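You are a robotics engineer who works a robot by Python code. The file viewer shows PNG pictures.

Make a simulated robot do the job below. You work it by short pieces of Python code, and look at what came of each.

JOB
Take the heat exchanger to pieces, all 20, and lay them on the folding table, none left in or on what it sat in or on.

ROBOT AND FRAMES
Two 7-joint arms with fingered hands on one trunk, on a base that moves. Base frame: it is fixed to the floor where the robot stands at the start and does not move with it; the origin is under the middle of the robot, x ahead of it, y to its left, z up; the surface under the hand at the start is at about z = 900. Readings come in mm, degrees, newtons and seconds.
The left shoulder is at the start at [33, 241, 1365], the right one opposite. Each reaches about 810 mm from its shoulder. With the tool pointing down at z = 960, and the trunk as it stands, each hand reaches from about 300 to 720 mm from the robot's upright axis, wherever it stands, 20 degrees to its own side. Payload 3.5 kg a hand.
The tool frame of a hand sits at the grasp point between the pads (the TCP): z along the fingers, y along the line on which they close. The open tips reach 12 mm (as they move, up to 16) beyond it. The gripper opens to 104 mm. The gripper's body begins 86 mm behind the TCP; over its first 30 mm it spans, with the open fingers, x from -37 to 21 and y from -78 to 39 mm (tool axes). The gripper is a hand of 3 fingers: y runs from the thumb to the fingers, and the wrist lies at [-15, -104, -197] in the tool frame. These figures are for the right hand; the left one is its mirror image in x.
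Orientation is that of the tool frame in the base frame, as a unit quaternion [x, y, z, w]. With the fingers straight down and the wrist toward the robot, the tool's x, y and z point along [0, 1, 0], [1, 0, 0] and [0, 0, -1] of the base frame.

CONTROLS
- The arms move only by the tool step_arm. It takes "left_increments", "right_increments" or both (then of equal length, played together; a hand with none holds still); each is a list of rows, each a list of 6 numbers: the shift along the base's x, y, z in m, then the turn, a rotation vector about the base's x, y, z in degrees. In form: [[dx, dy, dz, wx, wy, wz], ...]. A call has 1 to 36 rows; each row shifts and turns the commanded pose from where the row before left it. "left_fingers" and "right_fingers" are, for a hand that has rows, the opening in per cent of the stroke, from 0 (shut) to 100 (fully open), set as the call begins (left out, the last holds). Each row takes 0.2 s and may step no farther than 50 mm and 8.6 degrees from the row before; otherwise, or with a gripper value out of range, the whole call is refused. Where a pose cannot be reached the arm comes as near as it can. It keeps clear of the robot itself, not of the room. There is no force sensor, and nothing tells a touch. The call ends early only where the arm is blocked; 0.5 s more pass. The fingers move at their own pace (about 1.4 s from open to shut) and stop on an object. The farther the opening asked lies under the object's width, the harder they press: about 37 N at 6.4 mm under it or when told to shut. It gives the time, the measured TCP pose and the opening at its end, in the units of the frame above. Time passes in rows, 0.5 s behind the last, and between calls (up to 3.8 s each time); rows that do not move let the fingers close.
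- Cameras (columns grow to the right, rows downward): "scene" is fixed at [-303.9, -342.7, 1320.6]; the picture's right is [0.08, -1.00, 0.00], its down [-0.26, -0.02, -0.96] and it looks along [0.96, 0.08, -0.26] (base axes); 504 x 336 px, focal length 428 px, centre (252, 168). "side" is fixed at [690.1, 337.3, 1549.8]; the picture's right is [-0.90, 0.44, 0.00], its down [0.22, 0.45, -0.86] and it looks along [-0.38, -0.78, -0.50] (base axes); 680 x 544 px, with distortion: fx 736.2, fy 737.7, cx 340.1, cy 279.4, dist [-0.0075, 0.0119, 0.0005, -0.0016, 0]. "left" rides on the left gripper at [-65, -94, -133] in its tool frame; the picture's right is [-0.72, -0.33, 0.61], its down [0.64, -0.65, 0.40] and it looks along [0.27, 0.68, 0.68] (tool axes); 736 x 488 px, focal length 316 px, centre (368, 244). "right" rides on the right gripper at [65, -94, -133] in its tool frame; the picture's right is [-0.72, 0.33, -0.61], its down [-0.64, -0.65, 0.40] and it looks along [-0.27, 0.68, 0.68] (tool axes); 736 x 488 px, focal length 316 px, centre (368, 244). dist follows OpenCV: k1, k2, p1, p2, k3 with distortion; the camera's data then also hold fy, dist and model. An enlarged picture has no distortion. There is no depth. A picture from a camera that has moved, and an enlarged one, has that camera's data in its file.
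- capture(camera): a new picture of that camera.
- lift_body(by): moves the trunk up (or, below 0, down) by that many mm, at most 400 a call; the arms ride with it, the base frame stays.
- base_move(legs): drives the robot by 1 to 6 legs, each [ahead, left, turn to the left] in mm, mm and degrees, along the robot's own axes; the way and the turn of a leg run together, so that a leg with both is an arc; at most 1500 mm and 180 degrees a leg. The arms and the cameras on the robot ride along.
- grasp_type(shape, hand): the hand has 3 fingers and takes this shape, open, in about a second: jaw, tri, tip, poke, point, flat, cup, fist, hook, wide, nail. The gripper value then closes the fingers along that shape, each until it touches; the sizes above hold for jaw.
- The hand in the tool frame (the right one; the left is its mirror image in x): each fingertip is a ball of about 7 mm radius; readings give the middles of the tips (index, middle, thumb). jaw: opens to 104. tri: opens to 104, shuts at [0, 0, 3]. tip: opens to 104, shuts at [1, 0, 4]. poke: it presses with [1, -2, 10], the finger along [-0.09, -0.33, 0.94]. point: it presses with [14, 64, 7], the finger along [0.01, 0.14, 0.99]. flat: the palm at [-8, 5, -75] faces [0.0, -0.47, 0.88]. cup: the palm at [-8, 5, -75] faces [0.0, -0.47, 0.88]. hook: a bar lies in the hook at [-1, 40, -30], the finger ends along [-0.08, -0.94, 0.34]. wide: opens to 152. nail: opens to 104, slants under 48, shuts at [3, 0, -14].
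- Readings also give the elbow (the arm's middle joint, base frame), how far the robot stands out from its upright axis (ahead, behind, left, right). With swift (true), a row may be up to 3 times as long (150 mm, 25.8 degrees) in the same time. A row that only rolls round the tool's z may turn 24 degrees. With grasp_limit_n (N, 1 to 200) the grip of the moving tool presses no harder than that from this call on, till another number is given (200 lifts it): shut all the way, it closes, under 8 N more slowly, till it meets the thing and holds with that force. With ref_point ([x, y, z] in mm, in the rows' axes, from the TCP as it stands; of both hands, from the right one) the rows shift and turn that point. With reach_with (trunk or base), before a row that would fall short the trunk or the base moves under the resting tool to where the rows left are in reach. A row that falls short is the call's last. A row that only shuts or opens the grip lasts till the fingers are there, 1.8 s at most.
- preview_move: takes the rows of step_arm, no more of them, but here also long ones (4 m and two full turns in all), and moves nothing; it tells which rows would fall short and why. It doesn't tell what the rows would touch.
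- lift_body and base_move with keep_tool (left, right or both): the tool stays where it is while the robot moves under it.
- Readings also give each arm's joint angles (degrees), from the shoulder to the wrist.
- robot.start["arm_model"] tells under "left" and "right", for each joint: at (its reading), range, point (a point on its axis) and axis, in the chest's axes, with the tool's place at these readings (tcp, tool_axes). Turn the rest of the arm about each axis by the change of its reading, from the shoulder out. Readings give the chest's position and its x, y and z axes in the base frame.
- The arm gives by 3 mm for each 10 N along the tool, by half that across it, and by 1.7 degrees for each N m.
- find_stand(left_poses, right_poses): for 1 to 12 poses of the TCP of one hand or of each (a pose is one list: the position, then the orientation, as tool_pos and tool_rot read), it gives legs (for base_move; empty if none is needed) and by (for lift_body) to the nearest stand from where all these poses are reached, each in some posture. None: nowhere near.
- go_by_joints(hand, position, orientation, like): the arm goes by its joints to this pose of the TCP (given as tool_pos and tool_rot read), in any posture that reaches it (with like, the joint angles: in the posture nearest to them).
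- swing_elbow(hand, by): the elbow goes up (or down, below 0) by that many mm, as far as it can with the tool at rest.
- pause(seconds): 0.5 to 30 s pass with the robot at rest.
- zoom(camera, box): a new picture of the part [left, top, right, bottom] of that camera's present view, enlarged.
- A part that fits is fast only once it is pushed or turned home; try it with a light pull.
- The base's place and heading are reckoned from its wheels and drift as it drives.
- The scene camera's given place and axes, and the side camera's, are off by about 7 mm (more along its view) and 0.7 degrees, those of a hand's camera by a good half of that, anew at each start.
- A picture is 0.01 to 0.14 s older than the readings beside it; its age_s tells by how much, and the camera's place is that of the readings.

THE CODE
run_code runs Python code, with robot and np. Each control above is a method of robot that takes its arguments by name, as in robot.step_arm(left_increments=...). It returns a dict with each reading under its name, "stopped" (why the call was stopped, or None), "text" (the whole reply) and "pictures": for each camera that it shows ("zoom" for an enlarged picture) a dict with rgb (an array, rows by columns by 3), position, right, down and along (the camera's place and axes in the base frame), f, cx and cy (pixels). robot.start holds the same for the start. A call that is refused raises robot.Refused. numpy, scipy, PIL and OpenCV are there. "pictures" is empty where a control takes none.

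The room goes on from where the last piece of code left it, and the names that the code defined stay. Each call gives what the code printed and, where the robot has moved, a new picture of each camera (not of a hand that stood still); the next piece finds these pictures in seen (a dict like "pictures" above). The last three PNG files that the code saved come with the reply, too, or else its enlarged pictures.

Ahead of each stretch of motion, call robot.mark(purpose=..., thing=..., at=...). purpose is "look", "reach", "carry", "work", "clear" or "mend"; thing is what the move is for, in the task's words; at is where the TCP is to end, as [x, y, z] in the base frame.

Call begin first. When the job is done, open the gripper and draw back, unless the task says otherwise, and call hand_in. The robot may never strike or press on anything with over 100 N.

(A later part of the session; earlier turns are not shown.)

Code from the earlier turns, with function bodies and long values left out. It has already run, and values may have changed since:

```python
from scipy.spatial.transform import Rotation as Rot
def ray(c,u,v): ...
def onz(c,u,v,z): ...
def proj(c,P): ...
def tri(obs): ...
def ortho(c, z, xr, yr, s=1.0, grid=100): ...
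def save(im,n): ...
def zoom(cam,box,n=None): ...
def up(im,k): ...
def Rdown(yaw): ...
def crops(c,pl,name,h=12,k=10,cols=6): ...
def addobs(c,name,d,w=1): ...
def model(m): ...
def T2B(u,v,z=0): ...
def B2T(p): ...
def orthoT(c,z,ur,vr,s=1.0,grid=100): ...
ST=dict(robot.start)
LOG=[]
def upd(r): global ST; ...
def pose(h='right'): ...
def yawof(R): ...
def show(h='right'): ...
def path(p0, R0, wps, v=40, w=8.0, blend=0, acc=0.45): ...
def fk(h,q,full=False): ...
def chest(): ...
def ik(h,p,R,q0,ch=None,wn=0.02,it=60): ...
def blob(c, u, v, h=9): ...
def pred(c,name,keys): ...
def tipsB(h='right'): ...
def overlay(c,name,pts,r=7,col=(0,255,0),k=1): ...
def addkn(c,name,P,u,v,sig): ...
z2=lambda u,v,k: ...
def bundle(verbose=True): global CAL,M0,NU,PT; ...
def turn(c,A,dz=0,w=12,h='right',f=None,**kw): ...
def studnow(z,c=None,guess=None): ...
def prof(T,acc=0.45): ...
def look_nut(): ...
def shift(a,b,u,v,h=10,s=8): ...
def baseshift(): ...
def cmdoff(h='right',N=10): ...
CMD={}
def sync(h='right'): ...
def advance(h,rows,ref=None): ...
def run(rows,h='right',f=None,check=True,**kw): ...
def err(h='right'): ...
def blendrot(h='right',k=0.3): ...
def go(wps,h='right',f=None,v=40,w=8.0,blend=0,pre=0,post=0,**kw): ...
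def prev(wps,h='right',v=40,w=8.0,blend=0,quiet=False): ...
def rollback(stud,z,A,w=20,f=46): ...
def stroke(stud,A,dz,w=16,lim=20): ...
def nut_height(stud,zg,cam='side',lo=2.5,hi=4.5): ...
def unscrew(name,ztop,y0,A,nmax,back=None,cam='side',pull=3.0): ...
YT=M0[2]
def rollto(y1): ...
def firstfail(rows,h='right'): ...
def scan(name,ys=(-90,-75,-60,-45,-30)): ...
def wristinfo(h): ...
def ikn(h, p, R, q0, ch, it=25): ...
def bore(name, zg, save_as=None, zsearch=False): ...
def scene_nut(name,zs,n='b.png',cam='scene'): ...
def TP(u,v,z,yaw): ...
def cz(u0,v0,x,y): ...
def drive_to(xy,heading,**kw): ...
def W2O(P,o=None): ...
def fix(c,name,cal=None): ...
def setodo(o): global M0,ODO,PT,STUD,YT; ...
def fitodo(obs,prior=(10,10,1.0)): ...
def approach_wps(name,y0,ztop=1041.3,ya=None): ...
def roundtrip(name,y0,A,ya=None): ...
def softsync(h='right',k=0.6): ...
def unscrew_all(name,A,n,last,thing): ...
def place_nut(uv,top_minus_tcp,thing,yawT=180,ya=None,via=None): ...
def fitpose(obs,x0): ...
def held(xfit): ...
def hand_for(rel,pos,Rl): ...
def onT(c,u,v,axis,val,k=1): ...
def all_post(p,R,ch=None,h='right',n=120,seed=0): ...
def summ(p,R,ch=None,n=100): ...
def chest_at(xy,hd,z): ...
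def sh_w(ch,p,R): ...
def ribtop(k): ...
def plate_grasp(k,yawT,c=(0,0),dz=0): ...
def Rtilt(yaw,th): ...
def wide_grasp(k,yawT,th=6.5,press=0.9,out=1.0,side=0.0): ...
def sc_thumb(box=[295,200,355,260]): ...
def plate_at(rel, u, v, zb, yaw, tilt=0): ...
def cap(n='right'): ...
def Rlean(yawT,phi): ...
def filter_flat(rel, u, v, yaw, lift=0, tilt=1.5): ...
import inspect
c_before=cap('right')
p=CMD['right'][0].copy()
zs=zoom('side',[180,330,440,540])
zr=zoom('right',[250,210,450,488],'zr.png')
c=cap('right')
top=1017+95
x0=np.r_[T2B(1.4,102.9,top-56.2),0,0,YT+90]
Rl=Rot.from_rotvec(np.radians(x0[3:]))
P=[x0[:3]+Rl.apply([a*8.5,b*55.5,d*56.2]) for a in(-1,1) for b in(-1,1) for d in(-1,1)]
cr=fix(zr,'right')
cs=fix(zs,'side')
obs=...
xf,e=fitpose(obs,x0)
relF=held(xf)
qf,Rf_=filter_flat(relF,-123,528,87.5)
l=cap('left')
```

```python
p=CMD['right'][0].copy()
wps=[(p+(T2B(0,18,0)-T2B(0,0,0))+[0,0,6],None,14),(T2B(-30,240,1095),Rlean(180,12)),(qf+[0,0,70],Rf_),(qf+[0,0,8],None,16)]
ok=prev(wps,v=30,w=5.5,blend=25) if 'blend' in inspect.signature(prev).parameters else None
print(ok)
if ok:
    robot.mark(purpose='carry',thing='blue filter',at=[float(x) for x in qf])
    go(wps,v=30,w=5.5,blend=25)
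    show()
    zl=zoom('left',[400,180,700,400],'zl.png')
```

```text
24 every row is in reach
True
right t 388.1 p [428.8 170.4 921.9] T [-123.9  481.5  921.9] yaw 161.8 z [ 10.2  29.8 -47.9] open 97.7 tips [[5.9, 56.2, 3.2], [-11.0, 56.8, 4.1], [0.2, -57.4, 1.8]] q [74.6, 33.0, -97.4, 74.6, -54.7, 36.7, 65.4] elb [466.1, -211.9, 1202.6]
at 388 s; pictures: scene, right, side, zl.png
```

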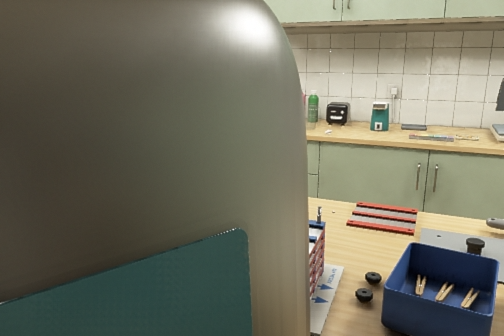

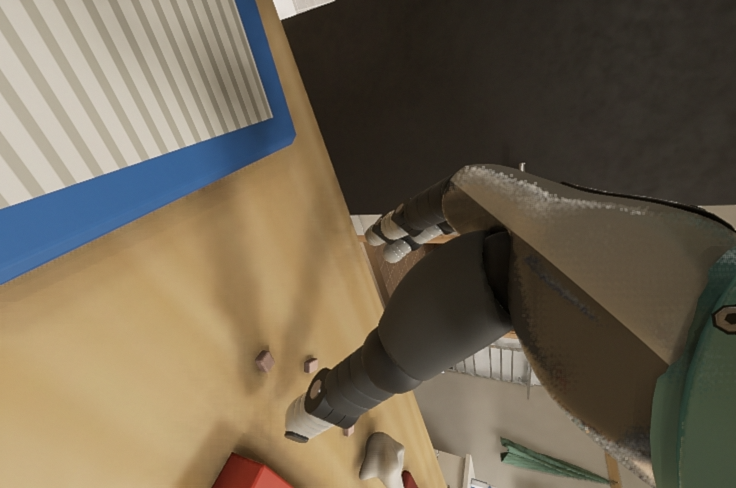

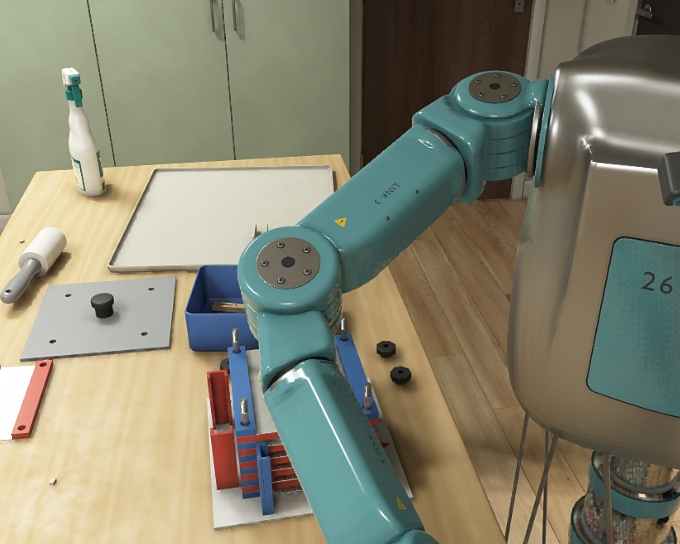

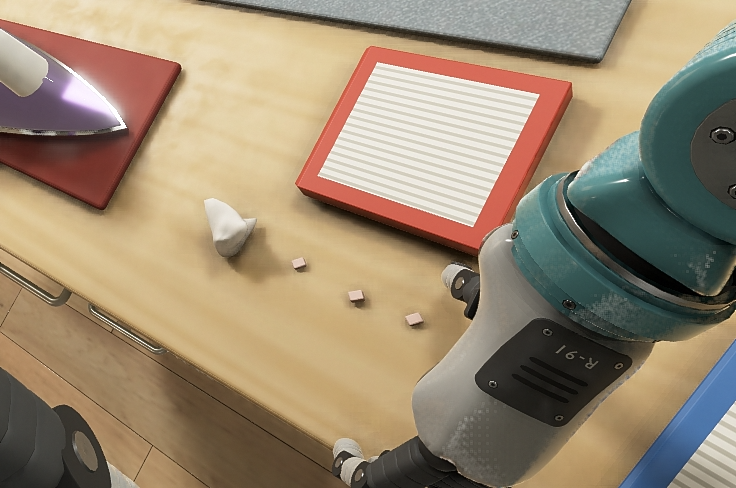

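```python
l=cap('left'); c=cap('right'); s=cap('side')
save(l['rgb'],'l.png')
save(np.hstack([orthoT(fix(l,'left'),917.4,(-260,200),(100,600),1.4,50),orthoT(fix(c,'right'),917.4,(-260,200),(100,600),1.4,50)]),'ol.png')
zoom('side',[180,300,480,544],'zs.png')
```

```text
at 388 s; pictures: l.png, ol.png, zs.png
```

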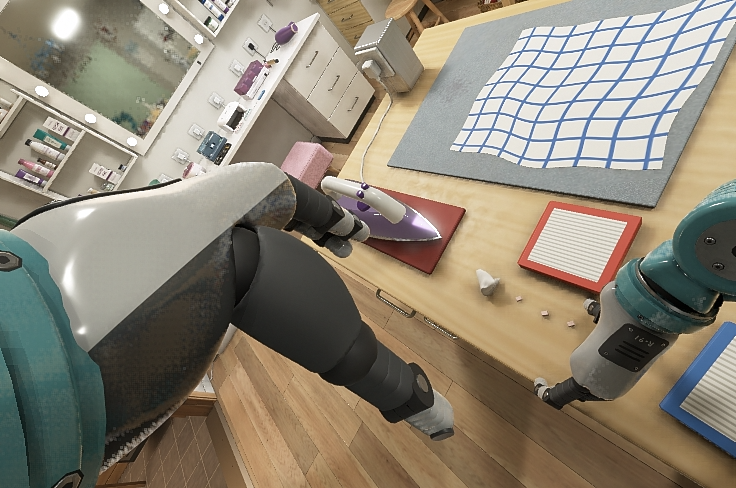

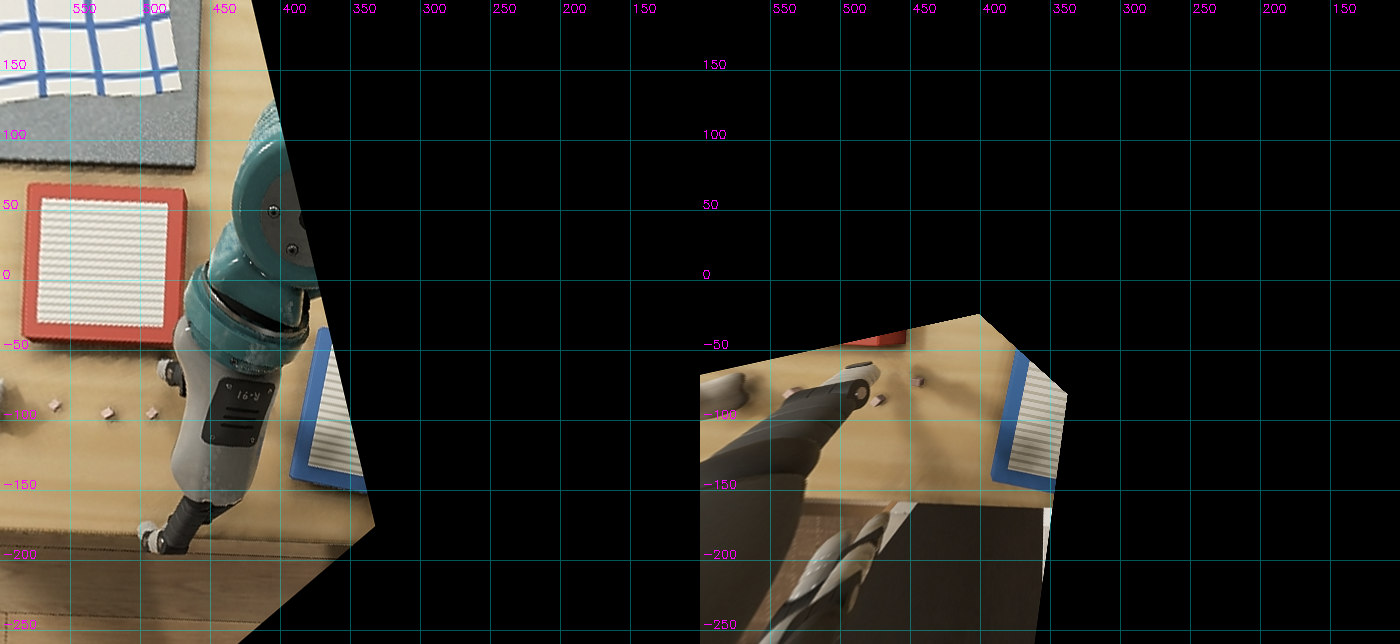

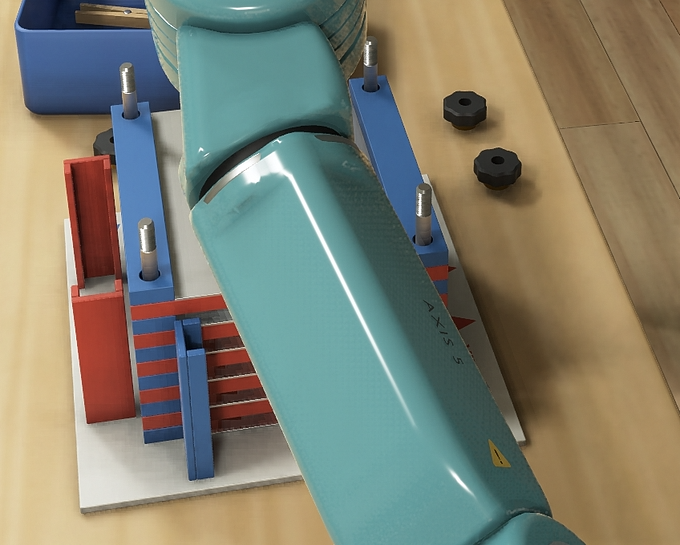

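```python
p=CMD['right'][0].copy()
dT=lambda du,dv,dz: T2B(du,dv,dz)-T2B(0,0,0)
Rg=Rlean(169.1,-15)
g=T2B(-99.1,327.3,911.2)+dT(0.19,0.98,0)*(-1.5)
print([B2T(g+Rg.apply(t)).round(1) for t in [[5.7,63.5,1.0],[-10.5,60.5,3.0],[-0.1,-62.1,1.2]]])
wps=[(p+dT(-5,-12,32),None),(g+[0,0,42],Rg),(g+[0,0,8],None,14),(g,None,7)]
print(prev(wps,v=32,w=6,blend=18))
robot.mark(purpose='mend',thing='blue filter',at=[float(x) for x in g])
go(wps,f=88,v=32,w=6,blend=18)
show()
```

```text
[array([-162.7,  332.7,  908.8]), array([-156.7,  348. ,  911. ]), array([-38.3, 314.5, 910.1])]
11 every row is in reach
True
right t 390.6 p [409.1  14.9 910. ] T [-99.4 326.7 910. ] yaw 152.6 z [  7.   13.3 -55.3] open 133.8 tips [[5.7, 73.7, -7.4], [-11.3, 73.6, -5.9], [0.3, -75.1, -7.0]] q [84.3, 52.7, -113.8, 100.4, -60.7, 34.5, 89.2] elb [488.0, -308.8, 1246.7]
at 391 s; pictures: scene, right, side
```

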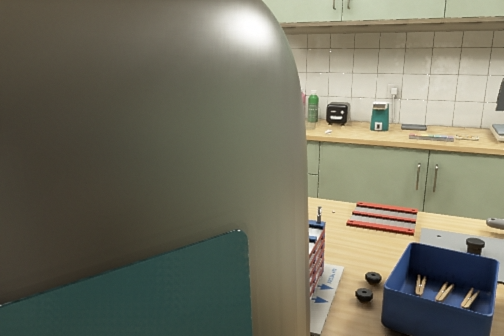

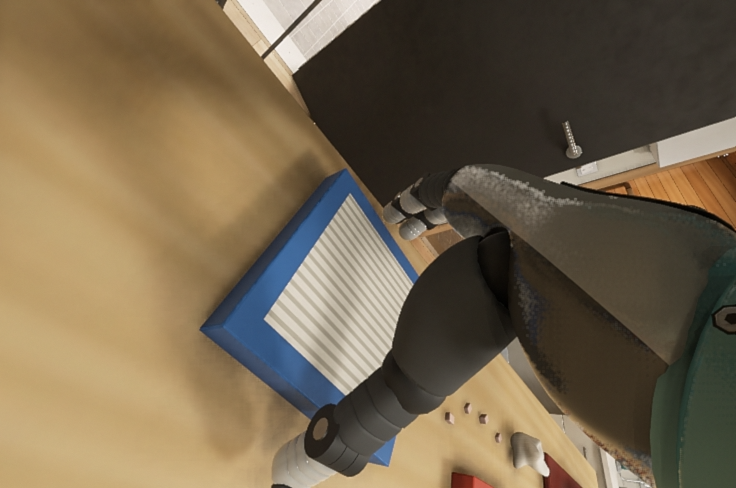

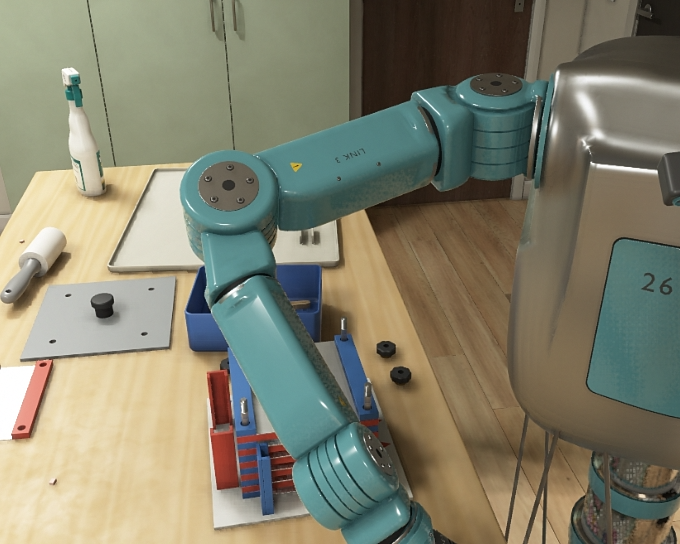

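```python
c=fix(cap('right'),'right')
for u,v in [(346,169),(200,329)]: print(B2T(onz(c,u,v,917.4)))
run([[0]*6]*3,f=66,grasp_limit_n=30)
show()
c0=cap('right')
p=CMD['right'][0].copy()
robot.mark(purpose='carry',thing='blue filter',at=[float(x) for x in p+[0,0,16]])
go([(p+[0,0,16],None)],v=9)
show()
```

```text
[-163.7  284.1  917.4]
[-53.6 256.  917.4]
right t 392.3 p [408.6  14.6 913.5] T [-99.8 326.2 913.5] yaw 152.5 z [  6.6  13.4 -55.3] open 103.3 tips [[6.3, 60.8, 1.5], [-10.7, 57.6, 3.3], [-0.2, -64.2, 0.0]] q [84.4, 52.8, -113.5, 100.6, -60.3, 34.8, 89.1] elb [486.9, -305.5, 1249.0]
right t 393.4 p [409.2  16.3 931. ] T [-99.7 328.  931. ] yaw 152.6 z [  6.7  13.7 -55.2] open 90.9 tips [[4.1, 45.7, 6.3], [-10.9, 50.5, 3.4], [1.4, -41.3, 5.0]] q [86.7, 54.1, -113.3, 102.6, -60.5, 35.9, 90.8] elb [486.3, -313.1, 1256.6]
at 393 s; pictures: scene, right, side
```

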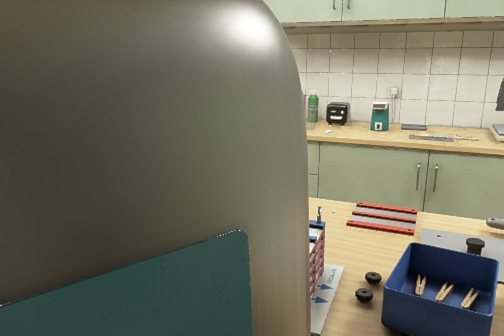

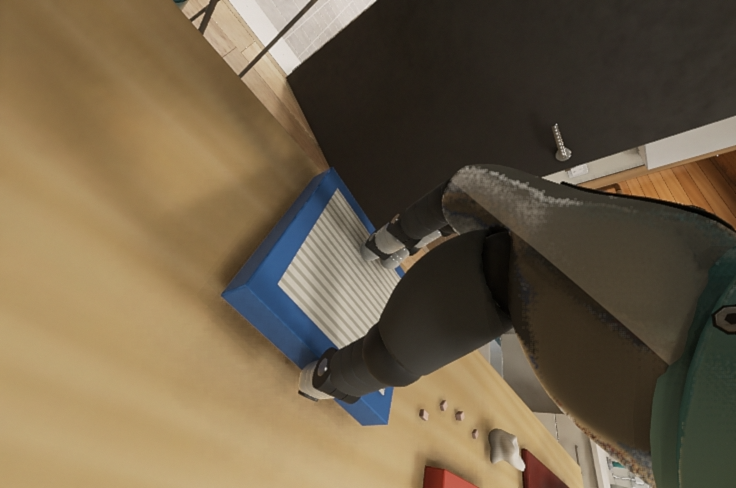

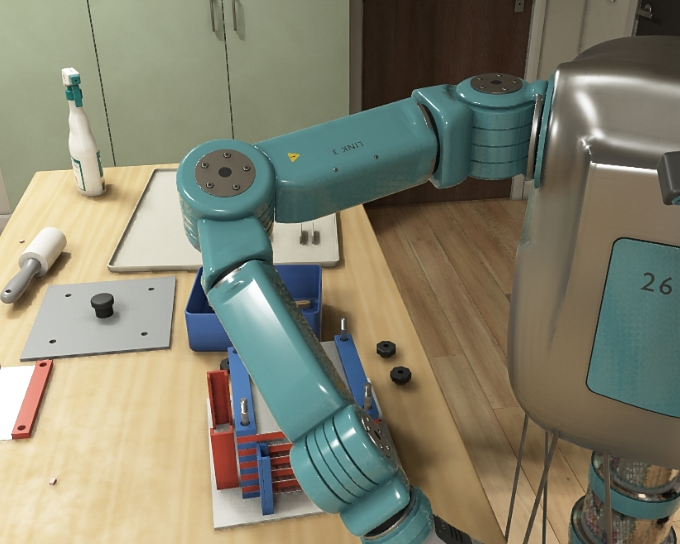

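```python
c=cap('right'); cf=fix(c,'right'); l=cap('left')
for u,v in [(331,167),(222,294),(387,425)]: print(B2T(onz(cf,u,v,917.4)))
print([B2T(t).round(1) for t in tipsB()])
zoom('right',[200,150,480,440],'zr.png')
zoom('left',[560,260,736,488],'zl.png')
save(np.hstack([orthoT(fix(l,'left'),917.4,(-260,100),(200,600),1.6,50),orthoT(cf,917.4,(-260,100),(200,600),1.6,50)]),'ol.png')
print(LOG[-2]['text'])
```

```text
[-181.4  288.1  917.4]
[-74.1 265.5 917.4]
[-56.6 393.7 917.4]
[array([-145.1,  334.7,  924.2]), array([-147. ,  349.1,  931. ]), array([-59.3, 320. , 925.5])]
clock: 392.3
left_tool_pos: [383.9, 206.4, 1252.0]
left_tool_rot: [0.386, 0.922, 0.0, 0.0]
left_opening: 103.7
left_shape: jaw
left_fingertips: [[-5.5, 56.7, 2.6], [11.2, 58.9, 3.6], [0.3, -58.6, 2.0]]
left_joint angles: [84.8, -7.4, -43.7, 79.3, 27.0, -115.1, 50.3]
left_elbow: [102.1, 224.6, 1269.1]
right_tool_pos: [408.6, 14.6, 913.5]
right_tool_rot: [-0.514, 0.847, 0.071, 0.111]
right_opening: 103.3
right_shape: wide
right_fingertips: [[6.3, 60.8, 1.5], [-10.7, 57.6, 3.3], [-0.2, -64.2, 0.0]]
right_joint angles: [84.4, 52.8, -113.5, 100.6, -60.3, 34.8, 89.1]
right_elbow: [486.9, -305.5, 1249.0]
right joints allow a turn about the tool's z of: [30.0, -230.0]
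trunk travel left (down, up): [-388.0, 366.0]
robot x, y, heading: [-14.1, -145.0, 44.4]
stands out: [606.0, 240.0, 300.0, 538.0]
chest position: [4.0, -128.3, 1293.3]
chest axes: [[0.7121, 0.6988, -0.0673], [-0.7004, 0.7138, -0.0001], [0.048, 0.0472, 0.9977]]
at 393 s; pictures: zr.png, zl.png, ol.png
```

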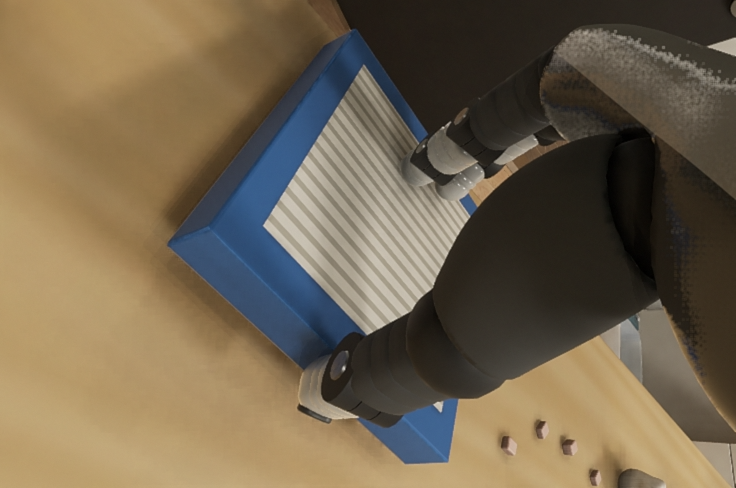

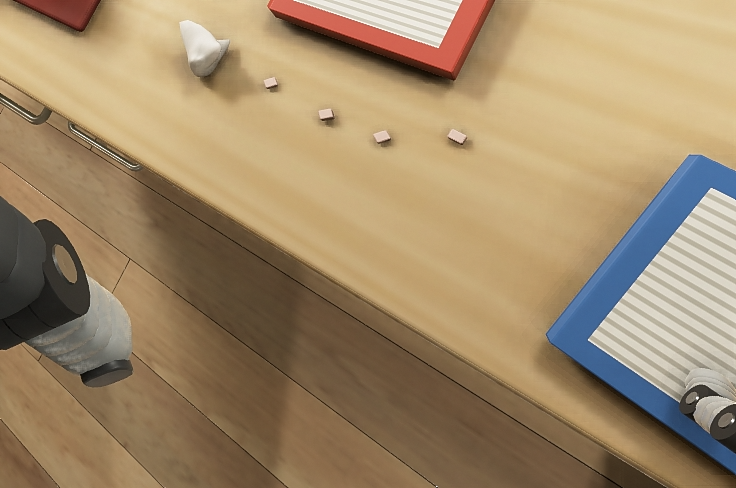

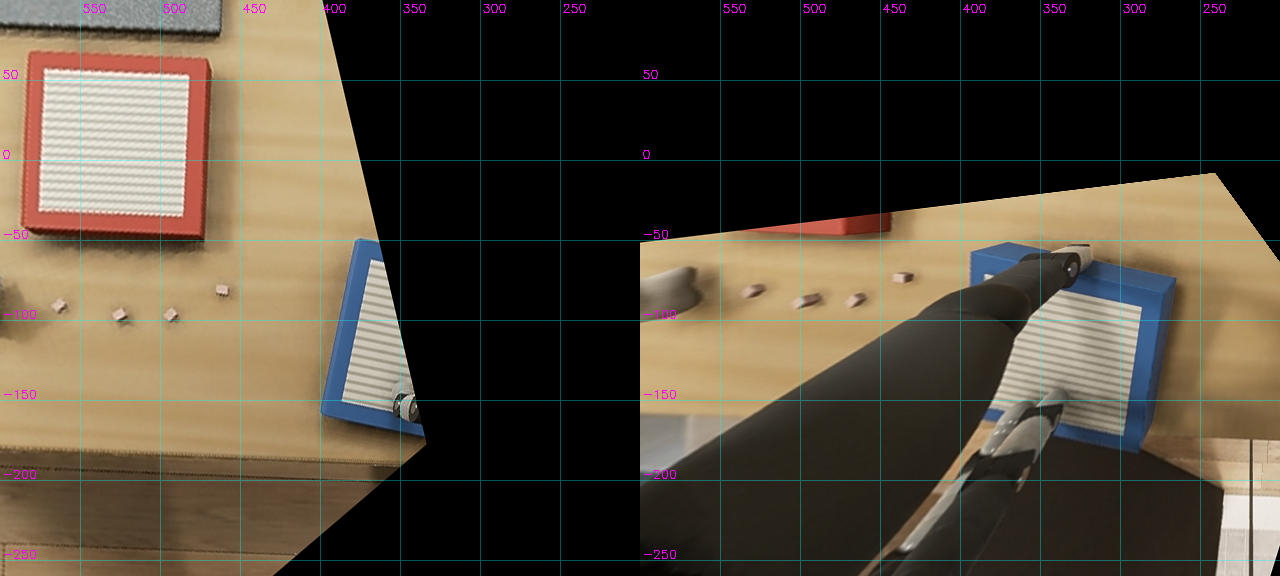

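```python
tip_i,tip_m,tip_t=np.array([6,44,5.]),np.array([-11,44,6.]),np.array([0,-45,4.])
def pusher(mid,edgeyaw,gap=0,phi=-20):
    # hand pose so that thumb and middle tips touch an edge (running along edgeyaw from u), its midpoint at mid, pushing to the left
    y=180+edgeyaw
    for i in range(4):
        R=Rlean(y,phi); d=B2T(T2B(0,0,0)+R.apply(tip_t-tip_m)); y+=edgeyaw-np.degrees(np.arctan2(d[1],d[0]))
    R=Rlean(y,phi); a=np.radians(edgeyaw); n=np.array([-np.sin(a),np.cos(a)]); m=np.array(mid)-n*(7+gap)
    q=T2B(m[0],m[1],0)-R.apply((tip_t+tip_m)/2); q[2]=909.6-R.apply(tip_i)[2]
    return q,R,y
qa,Ra,ya=pusher((-126.5,277),-11,gap=7); qb,Rb,yb=pusher((-121,330),-2.5); qc,Rc,_=pusher((-120,362),-2.5); qd,Rd,_=pusher((-120,470),-2.5)
print(ya,yb,B2T(qa),[B2T(qa+Ra.apply(t)).round(1) for t in(tip_i,tip_m,tip_t)])
sync()
p=CMD['right'][0].copy()
w1=[(p+[0,0,12],None),(qa+[0,0,26],Ra),(qa,None,14)]
print(prev(w1+[(qb,Rb),(qc,Rc),(qd,Rd)],v=25,w=6,blend=8))
robot.mark(purpose='mend',thing='blue filter',at=[float(x) for x in qa])
go(w1,f=50,v=26,w=6,blend=9,grasp_limit_n=200)
show()
```

```text
176.058868422502 184.55886842250197 [-130.1  256.4  916.4] [array([-174.3,  255.5,  909.6]), array([-173.2,  271.8,  914.5]), array([-85.2, 254.7, 912.6])]
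15 every row is in reach
True
right t 395.2 p [359.8 -44.8 917.1] T [-130.1  255.6  917.1] yaw 160.3 z [  7.1  17.8 -54. ] open 75.9 tips [[6.1, 45.2, 4.4], [-10.9, 45.2, 4.1], [-0.2, -45.8, 3.6]] q [87.8, 63.2, -121.1, 118.2, -71.1, 29.6, 88.6] elb [479.7, -363.3, 1259.7]
at 395 s; pictures: scene, right, side
```

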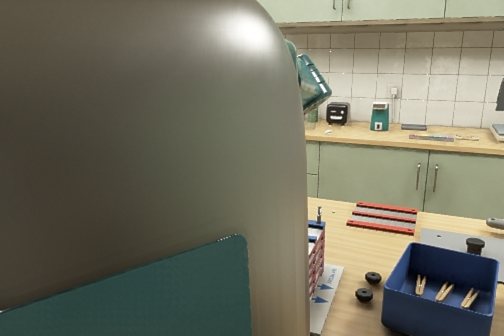

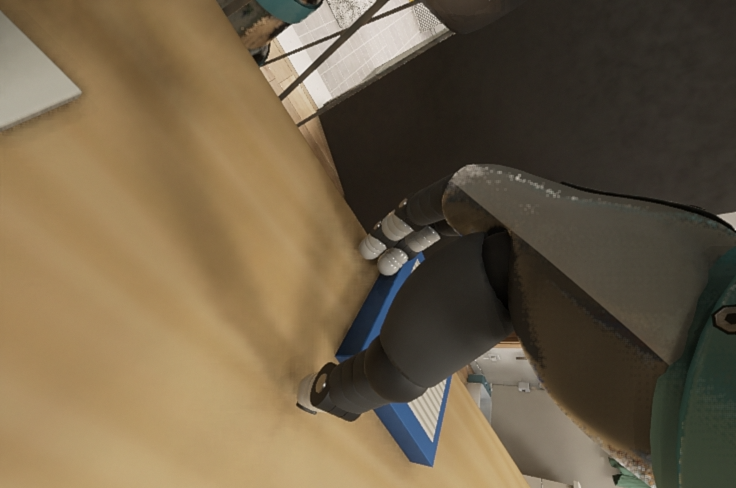

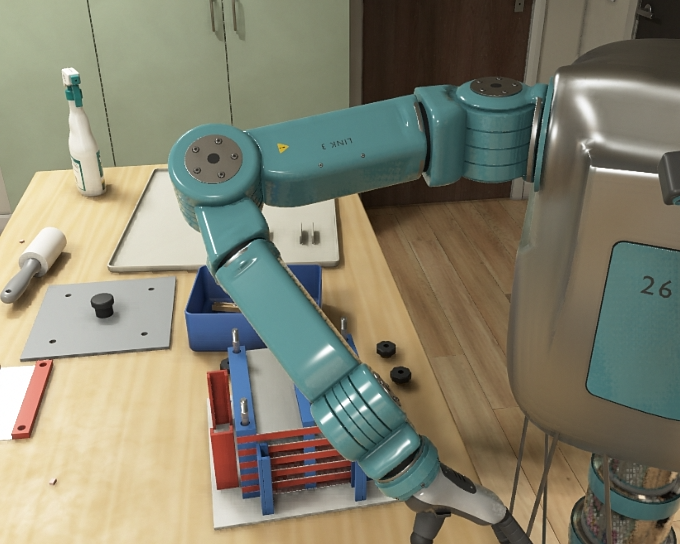

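```python
tip_i,tip_m,tip_t=[np.array(t) for t in ST['right_fingertips']]
def pz(q): return q+[0,0,-1.3]
qa,Ra,ya=pusher((-124.5,276.6),-11,gap=3,phi=-12); qb,Rb,yb=pusher((-119,330),-2.5,phi=-12); qc,Rc,_=pusher((-118.5,360),-2.5,phi=-12); qd,Rd,_=pusher((-118.5,470),-2.5,phi=-12)
qa,qb,qc,qd=map(pz,(qa,qb,qc,qd))
print([B2T(qa+Ra.apply(t)).round(1) for t in(tip_i,tip_m,tip_t)])
robot.mark(purpose='work',thing='blue filter',at=[float(x) for x in qd])
go([(qa,Ra,8),(qb,Rb),(qc,Rc)],v=13,w=5,blend=2)
show()
l=cap('left'); zoom('left',[470,200,736,440],'zl.png')
save(orthoT(fix(l,'left'),917.4,(-260,100),(280,680),1.8,50),'ol.png')
```

```text
[array([-172.6,  259. ,  908.3]), array([-171.4,  275.5,  912.1]), array([-81.4, 258. , 910.4])]
right t 397.5 p [396.8  40.2 914.8] T [-118.3  347.5  914.8] yaw 168.2 z [  2.7  11.  -56.2] open 76.0 tips [[6.1, 45.2, 4.4], [-10.9, 45.2, 4.1], [-0.2, -45.8, 3.6]] q [84.8, 42.7, -111.0, 89.9, -54.0, 49.9, 77.6] elb [486.0, -251.7, 1241.5]
at 398 s; pictures: scene, right, side, zl.png, ol.png
```

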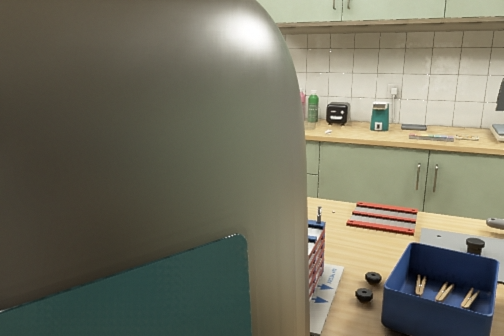

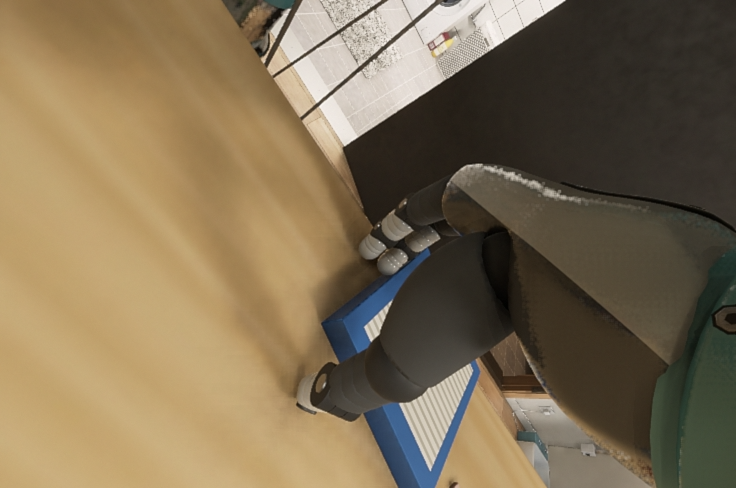

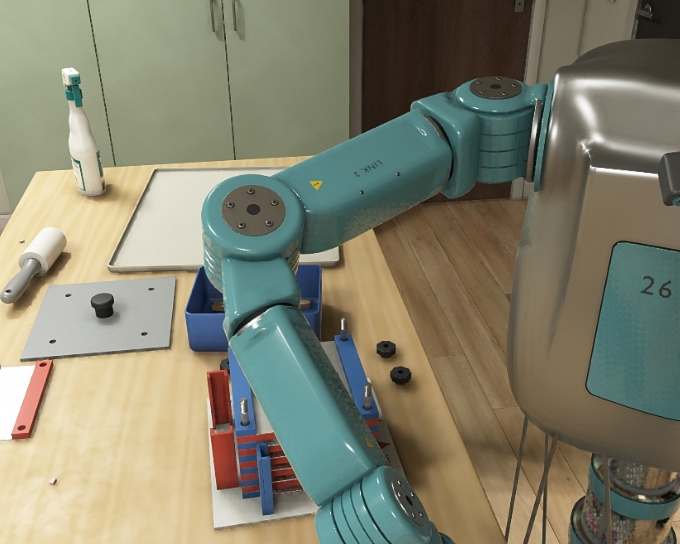

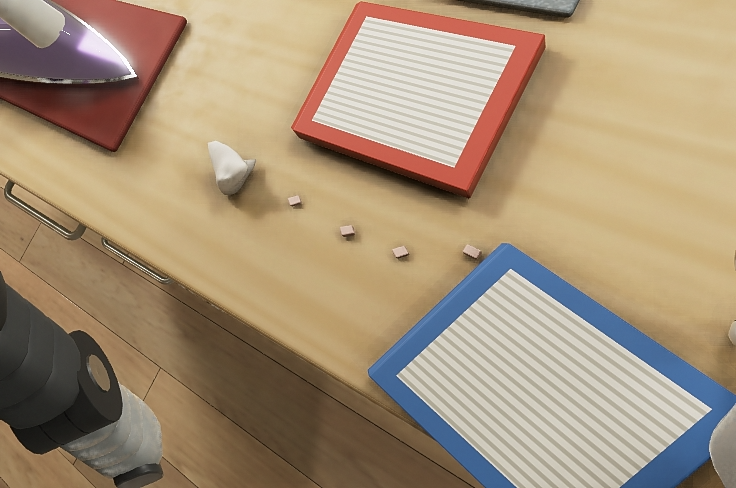

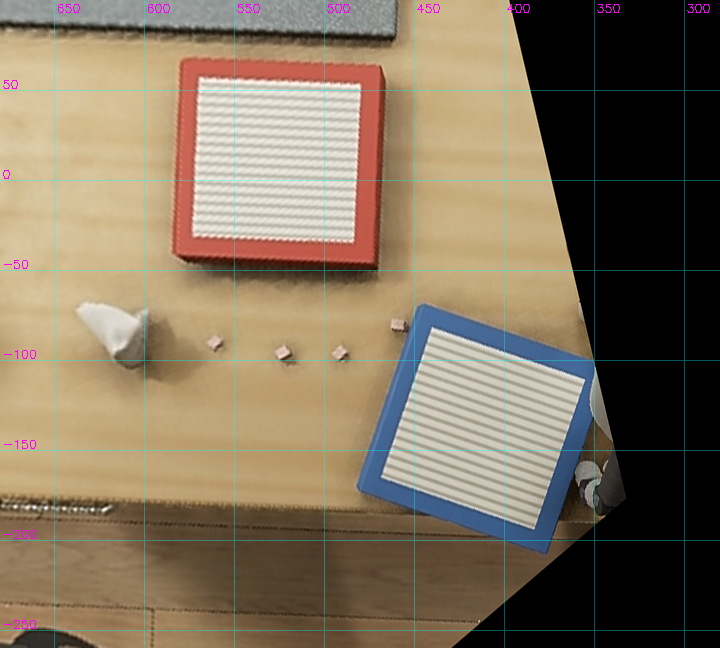

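```python
zr=zoom('right',[290,220,520,400],'zr.png')
zl=zoom('left',[590,290,736,440],'zl.png')
print([B2T(t).round(1) for t in tipsB()])
for tag,c,n in(('r',zr,'right'),):
    pass
cf=fix(cap('right'),'right')
save(orthoT(cf,917.4,(-230,-40),(310,500),3.5,20),'or.png')
```

```text
[array([-162.9,  339. ,  909. ]), array([-164.2,  355.5,  912.6]), array([-72.7, 352. , 911.6])]
at 398 s; pictures: zr.png, zl.png, or.png
```

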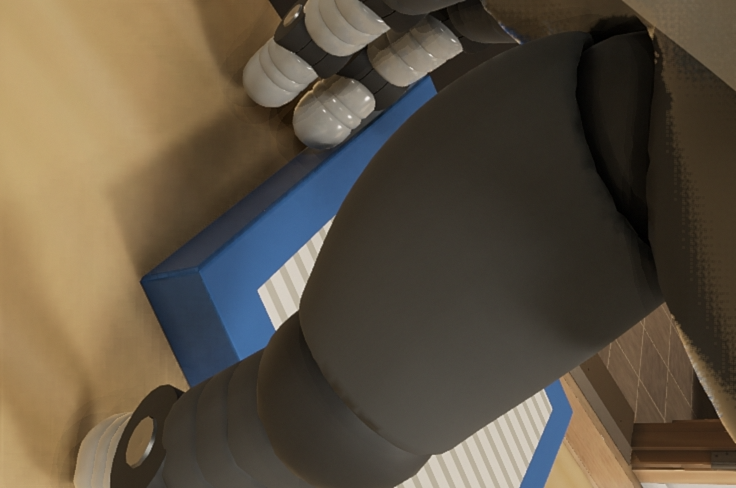

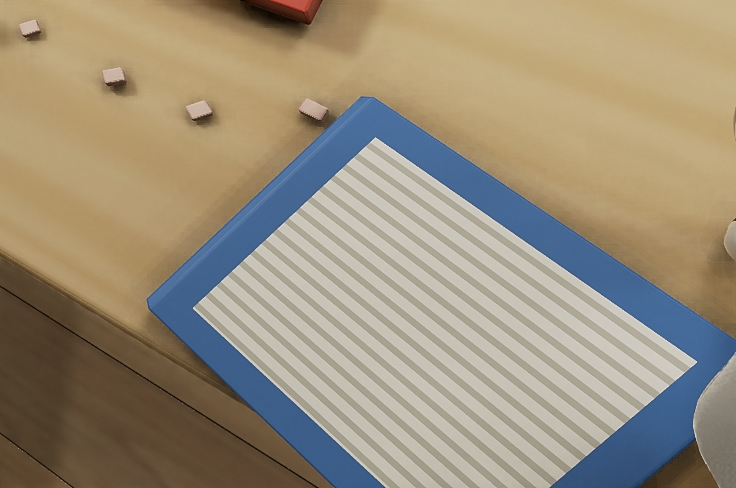

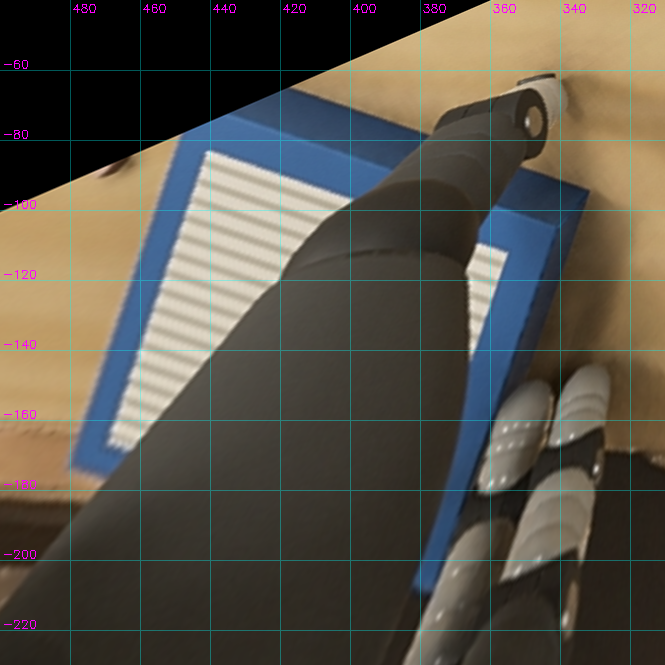

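```python
tip_i,tip_m,tip_t=np.array([6.1,36.2,4.6]),np.array([-10.9,36.2,4.4]),np.array([-0.2,-36.6,3.9])
m0=np.array([-157.5,359.]); n0=np.array([np.sin(np.radians(18.3)),np.cos(np.radians(18.3))])
qa,Ra,ya=pusher(m0,-18.3,gap=13,phi=-12); qb,Rb,yb=pusher(m0+n0*32,-18.3,phi=-12)
qa,qb=map(pz,(qa,qb))
print(ya,B2T(qa),[B2T(qa+Ra.apply(t)).round(1) for t in(tip_i,tip_m,tip_t)])
p=CMD['right'][0].copy()
robot.mark(purpose='mend',thing='blue filter',at=[float(x) for x in qb])
go([(p+dT(-4,-22,0),Rlean(176,-12))],v=20,w=6)
go([(qa,Ra,18),(qb,Rb)],f=38,v=11,w=6,blend=5)
show()
l=cap('left'); zoom('left',[470,200,736,440],'zl.png')
save(orthoT(fix(l,'left'),917.4,(-260,100),(280,680),1.8,50),'ol.png')
```

```text
169.96128265032806 [-165.1  333.9  914.1] [array([-201.6,  335.2,  908.3]), array([-198.7,  351.6,  912. ]), array([-128.9,  328.5,  910.3])]
right t 400.3 p [373.4  76.9 914.2] T [-151.   376.2  914.2] yaw 153.9 z [  5.5  10.  -56.2] open 56.4 tips [[6.3, 36.2, 3.9], [-11.7, 36.4, 4.5], [0.3, -36.6, 2.6]] q [87.0, 38.5, -115.5, 93.8, -59.3, 34.9, 97.9] elb [480.1, -230.4, 1250.1]
at 400 s; pictures: scene, right, side, zl.png, ol.png
```

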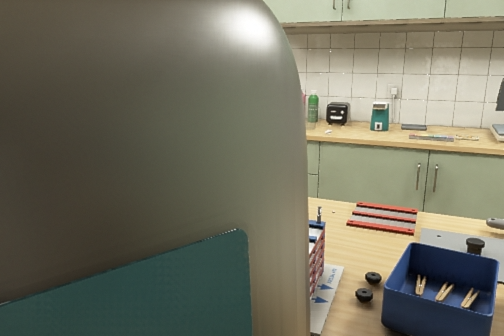

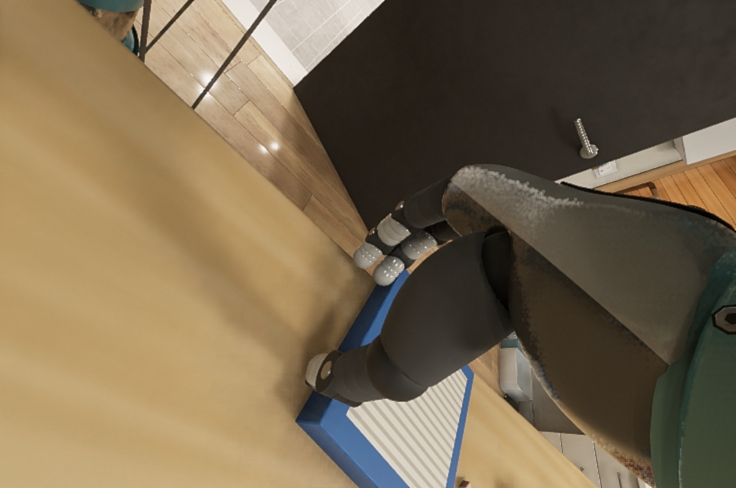

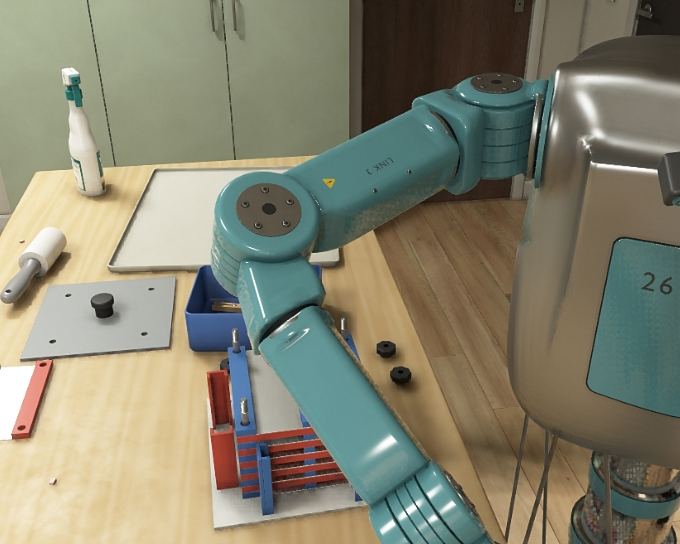

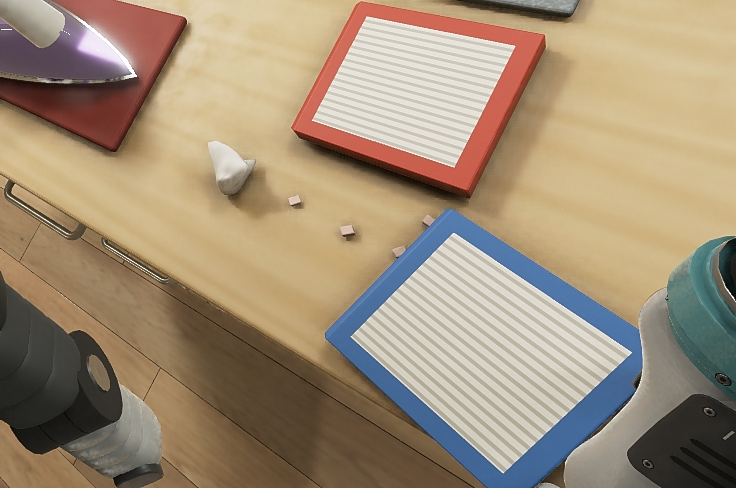

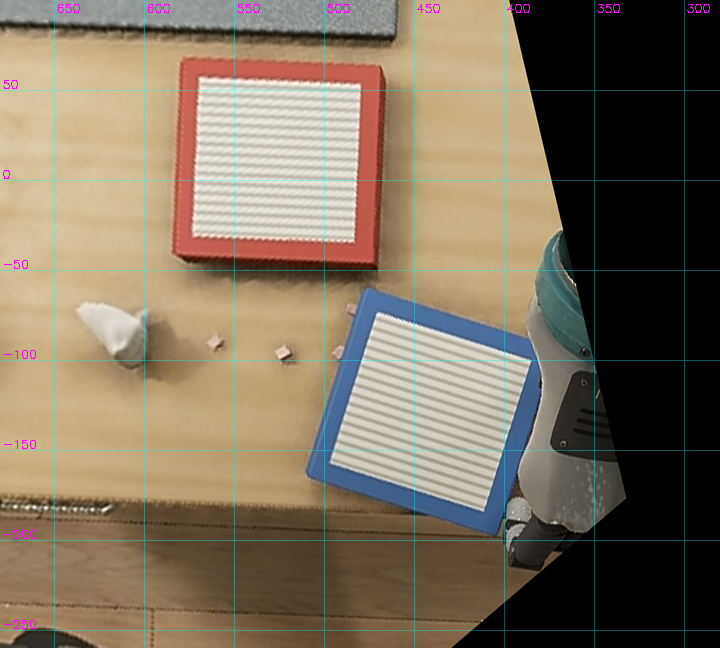

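```python
lf=fix(cap('left'),'left')
save(orthoT(lf,902.4,(-200,130),(420,760),2.6,20),'ol.png')
cB=np.array([-129.3,440.]); yB=-18.0
def fgrip(c,yaw,phi=-20,back=28,z=912.3):
    a=np.radians(yaw); n=np.array([-np.sin(a),np.cos(a)]); m=np.array(c)-n*back
    return T2B(m[0],m[1],z),Rlean(180+yaw,phi)
g0,Rg0=fgrip(cB,yB); g1,Rg1=fgrip((-118,418),-15); g2,Rg2=fgrip((9,402),-2.3); g3,Rg3=fgrip((11,519),-2.3)
p=CMD['right'][0].copy()
print(prev([(p+dT(-2,-5,16),None),(g0+[0,0,17],Rg0),(g0,None),(g1,Rg1),(g2,Rg2),(g3,Rg3)],v=30,w=6))
print(sh_w(chest(),g3,Rg3) if callable(chest) else None)
```

```text
14 right hand would fall short: row 13, 14 (row 13: the arm is stretched; short by 10.0 mm and 0.0 degrees; the last pose is in reach with the trunk moved by -150.0 mm; with reach_with the robot looks for a place from which the rows are in reach)
False
(array([ 186.8, -285.6, 1293.8]), np.float64(601.7692377284826))
at 400 s; pictures: scene, side, ol.png
```

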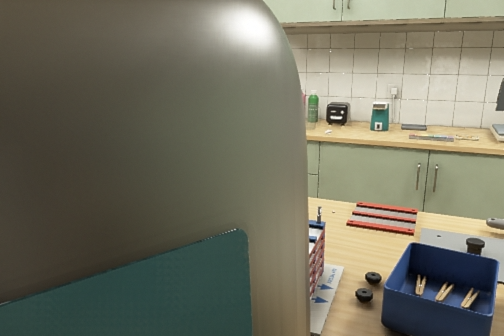

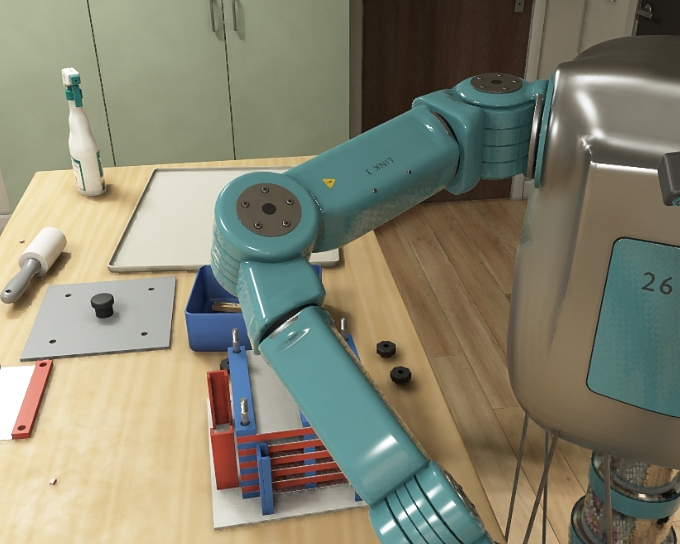

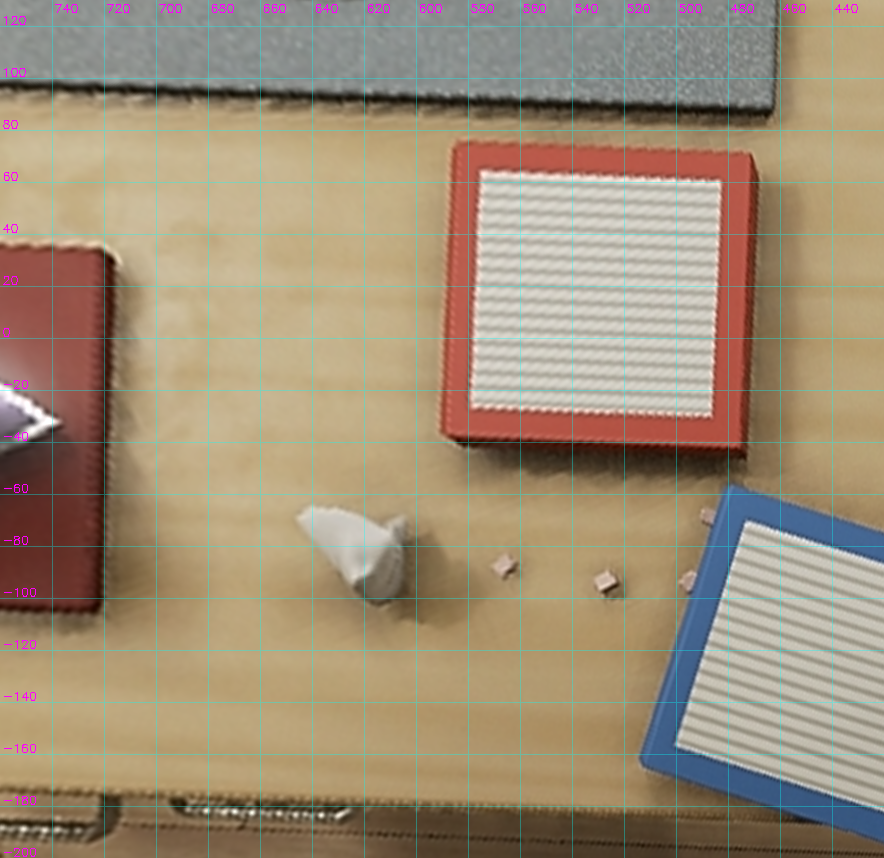

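```python
for phi,back in[(-24,30),(-26,32),(-28,32)]:
    g0,Rg0=fgrip(cB,yB,phi,back,913.0); g1,Rg1=fgrip((-118,418),-15,phi,back,913.0); g2,Rg2=fgrip((9,402),-2.3,phi,back,913.0); g3,Rg3=fgrip((11,519),-2.3,phi,back,913.0)
    print(prev([(p+dT(-2,-5,16),None),(g0+[0,0,17],Rg0),(g0,None),(g1,Rg1),(g2,Rg2),(g3,Rg3)],v=30,w=6),sh_w(chest(),g3,Rg3)[1])
    print([B2T(g3+Rg3.apply(t)).round(1) for t in [[6.3,62.5,1.5],[-10.7,61,3.3],[-0.2,-62.5,0.5]]])
```

```text
15 right hand would fall short: row 15 (row 15: the arm is stretched; short by 10.0 mm and 0.0 degrees; the last pose is in reach with the trunk moved by -150.0 mm; with reach_with the robot looks for a place from which the rows are in reach)
False 591.1167629601681
[array([-52.9, 486.4, 909.1]), array([-50.7, 502.6, 914.3]), array([ 72.3, 486.9, 912.6])]
15 every row is in reach
True 585.4304092110355
[array([-52.9, 484.5, 908.9]), array([-50.8, 500.5, 914.7]), array([ 72.2, 484.9, 912.6])]
15 every row is in reach
True 581.4810688025618
[array([-52.9, 484.7, 908.7]), array([-50.8, 500.5, 915.1]), array([ 72.2, 484.9, 912.7])]
at 400 s; pictures: scene, side
```

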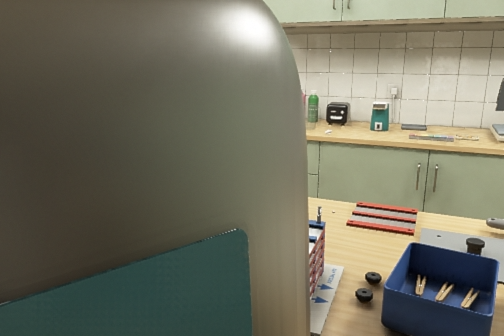

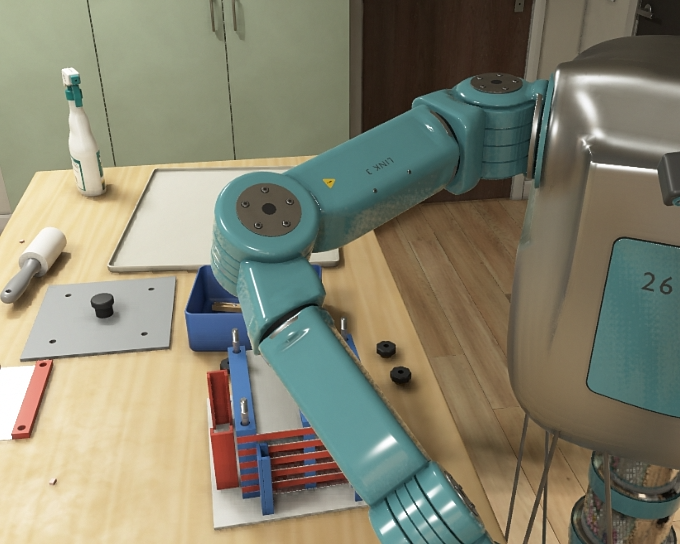

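```python
phi,back=-26,31
g0,Rg0=fgrip(cB,yB,phi,back,913.0); g1,Rg1=fgrip((-119,417),-15,phi,back,913.0); g2,Rg2=fgrip((9,400),-2.3,phi,back,913.0); g3,Rg3=fgrip((11,519),-2.3,phi,back,913.0)
n0=np.array([np.sin(np.radians(18)),np.cos(np.radians(18))])
robot.mark(purpose='reach',thing='blue filter',at=[float(x) for x in g0])
p,R=CMD['right']
rows=path(p,R,[(g0+dT(*(-50*n0),3),Rg0)],v=8,w=5)+[[0]*6]+path(g0+dT(*(-50*n0),3),Rg0,[(g0,None)],v=14)
run(rows,f=82)
show()
l=cap('left'); save(orthoT(fix(l,'left'),917.4,(-260,100),(280,680),1.8,50),'ol.png')
```

```text
right t 402.8 p [394.2 106.9 914.8] T [-139.4  410.9  914.8] yaw 145.9 z [ 14.2  20.1 -51.7] open 124.8 tips [[6.8, 68.2, -4.3], [-10.8, 68.6, -1.9], [-0.6, -70.2, -3.4]] q [89.8, 39.0, -122.8, 98.7, -76.8, 13.7, 113.1] elb [481.5, -236.8, 1259.6]
at 403 s; pictures: scene, right, side, ol.png
```

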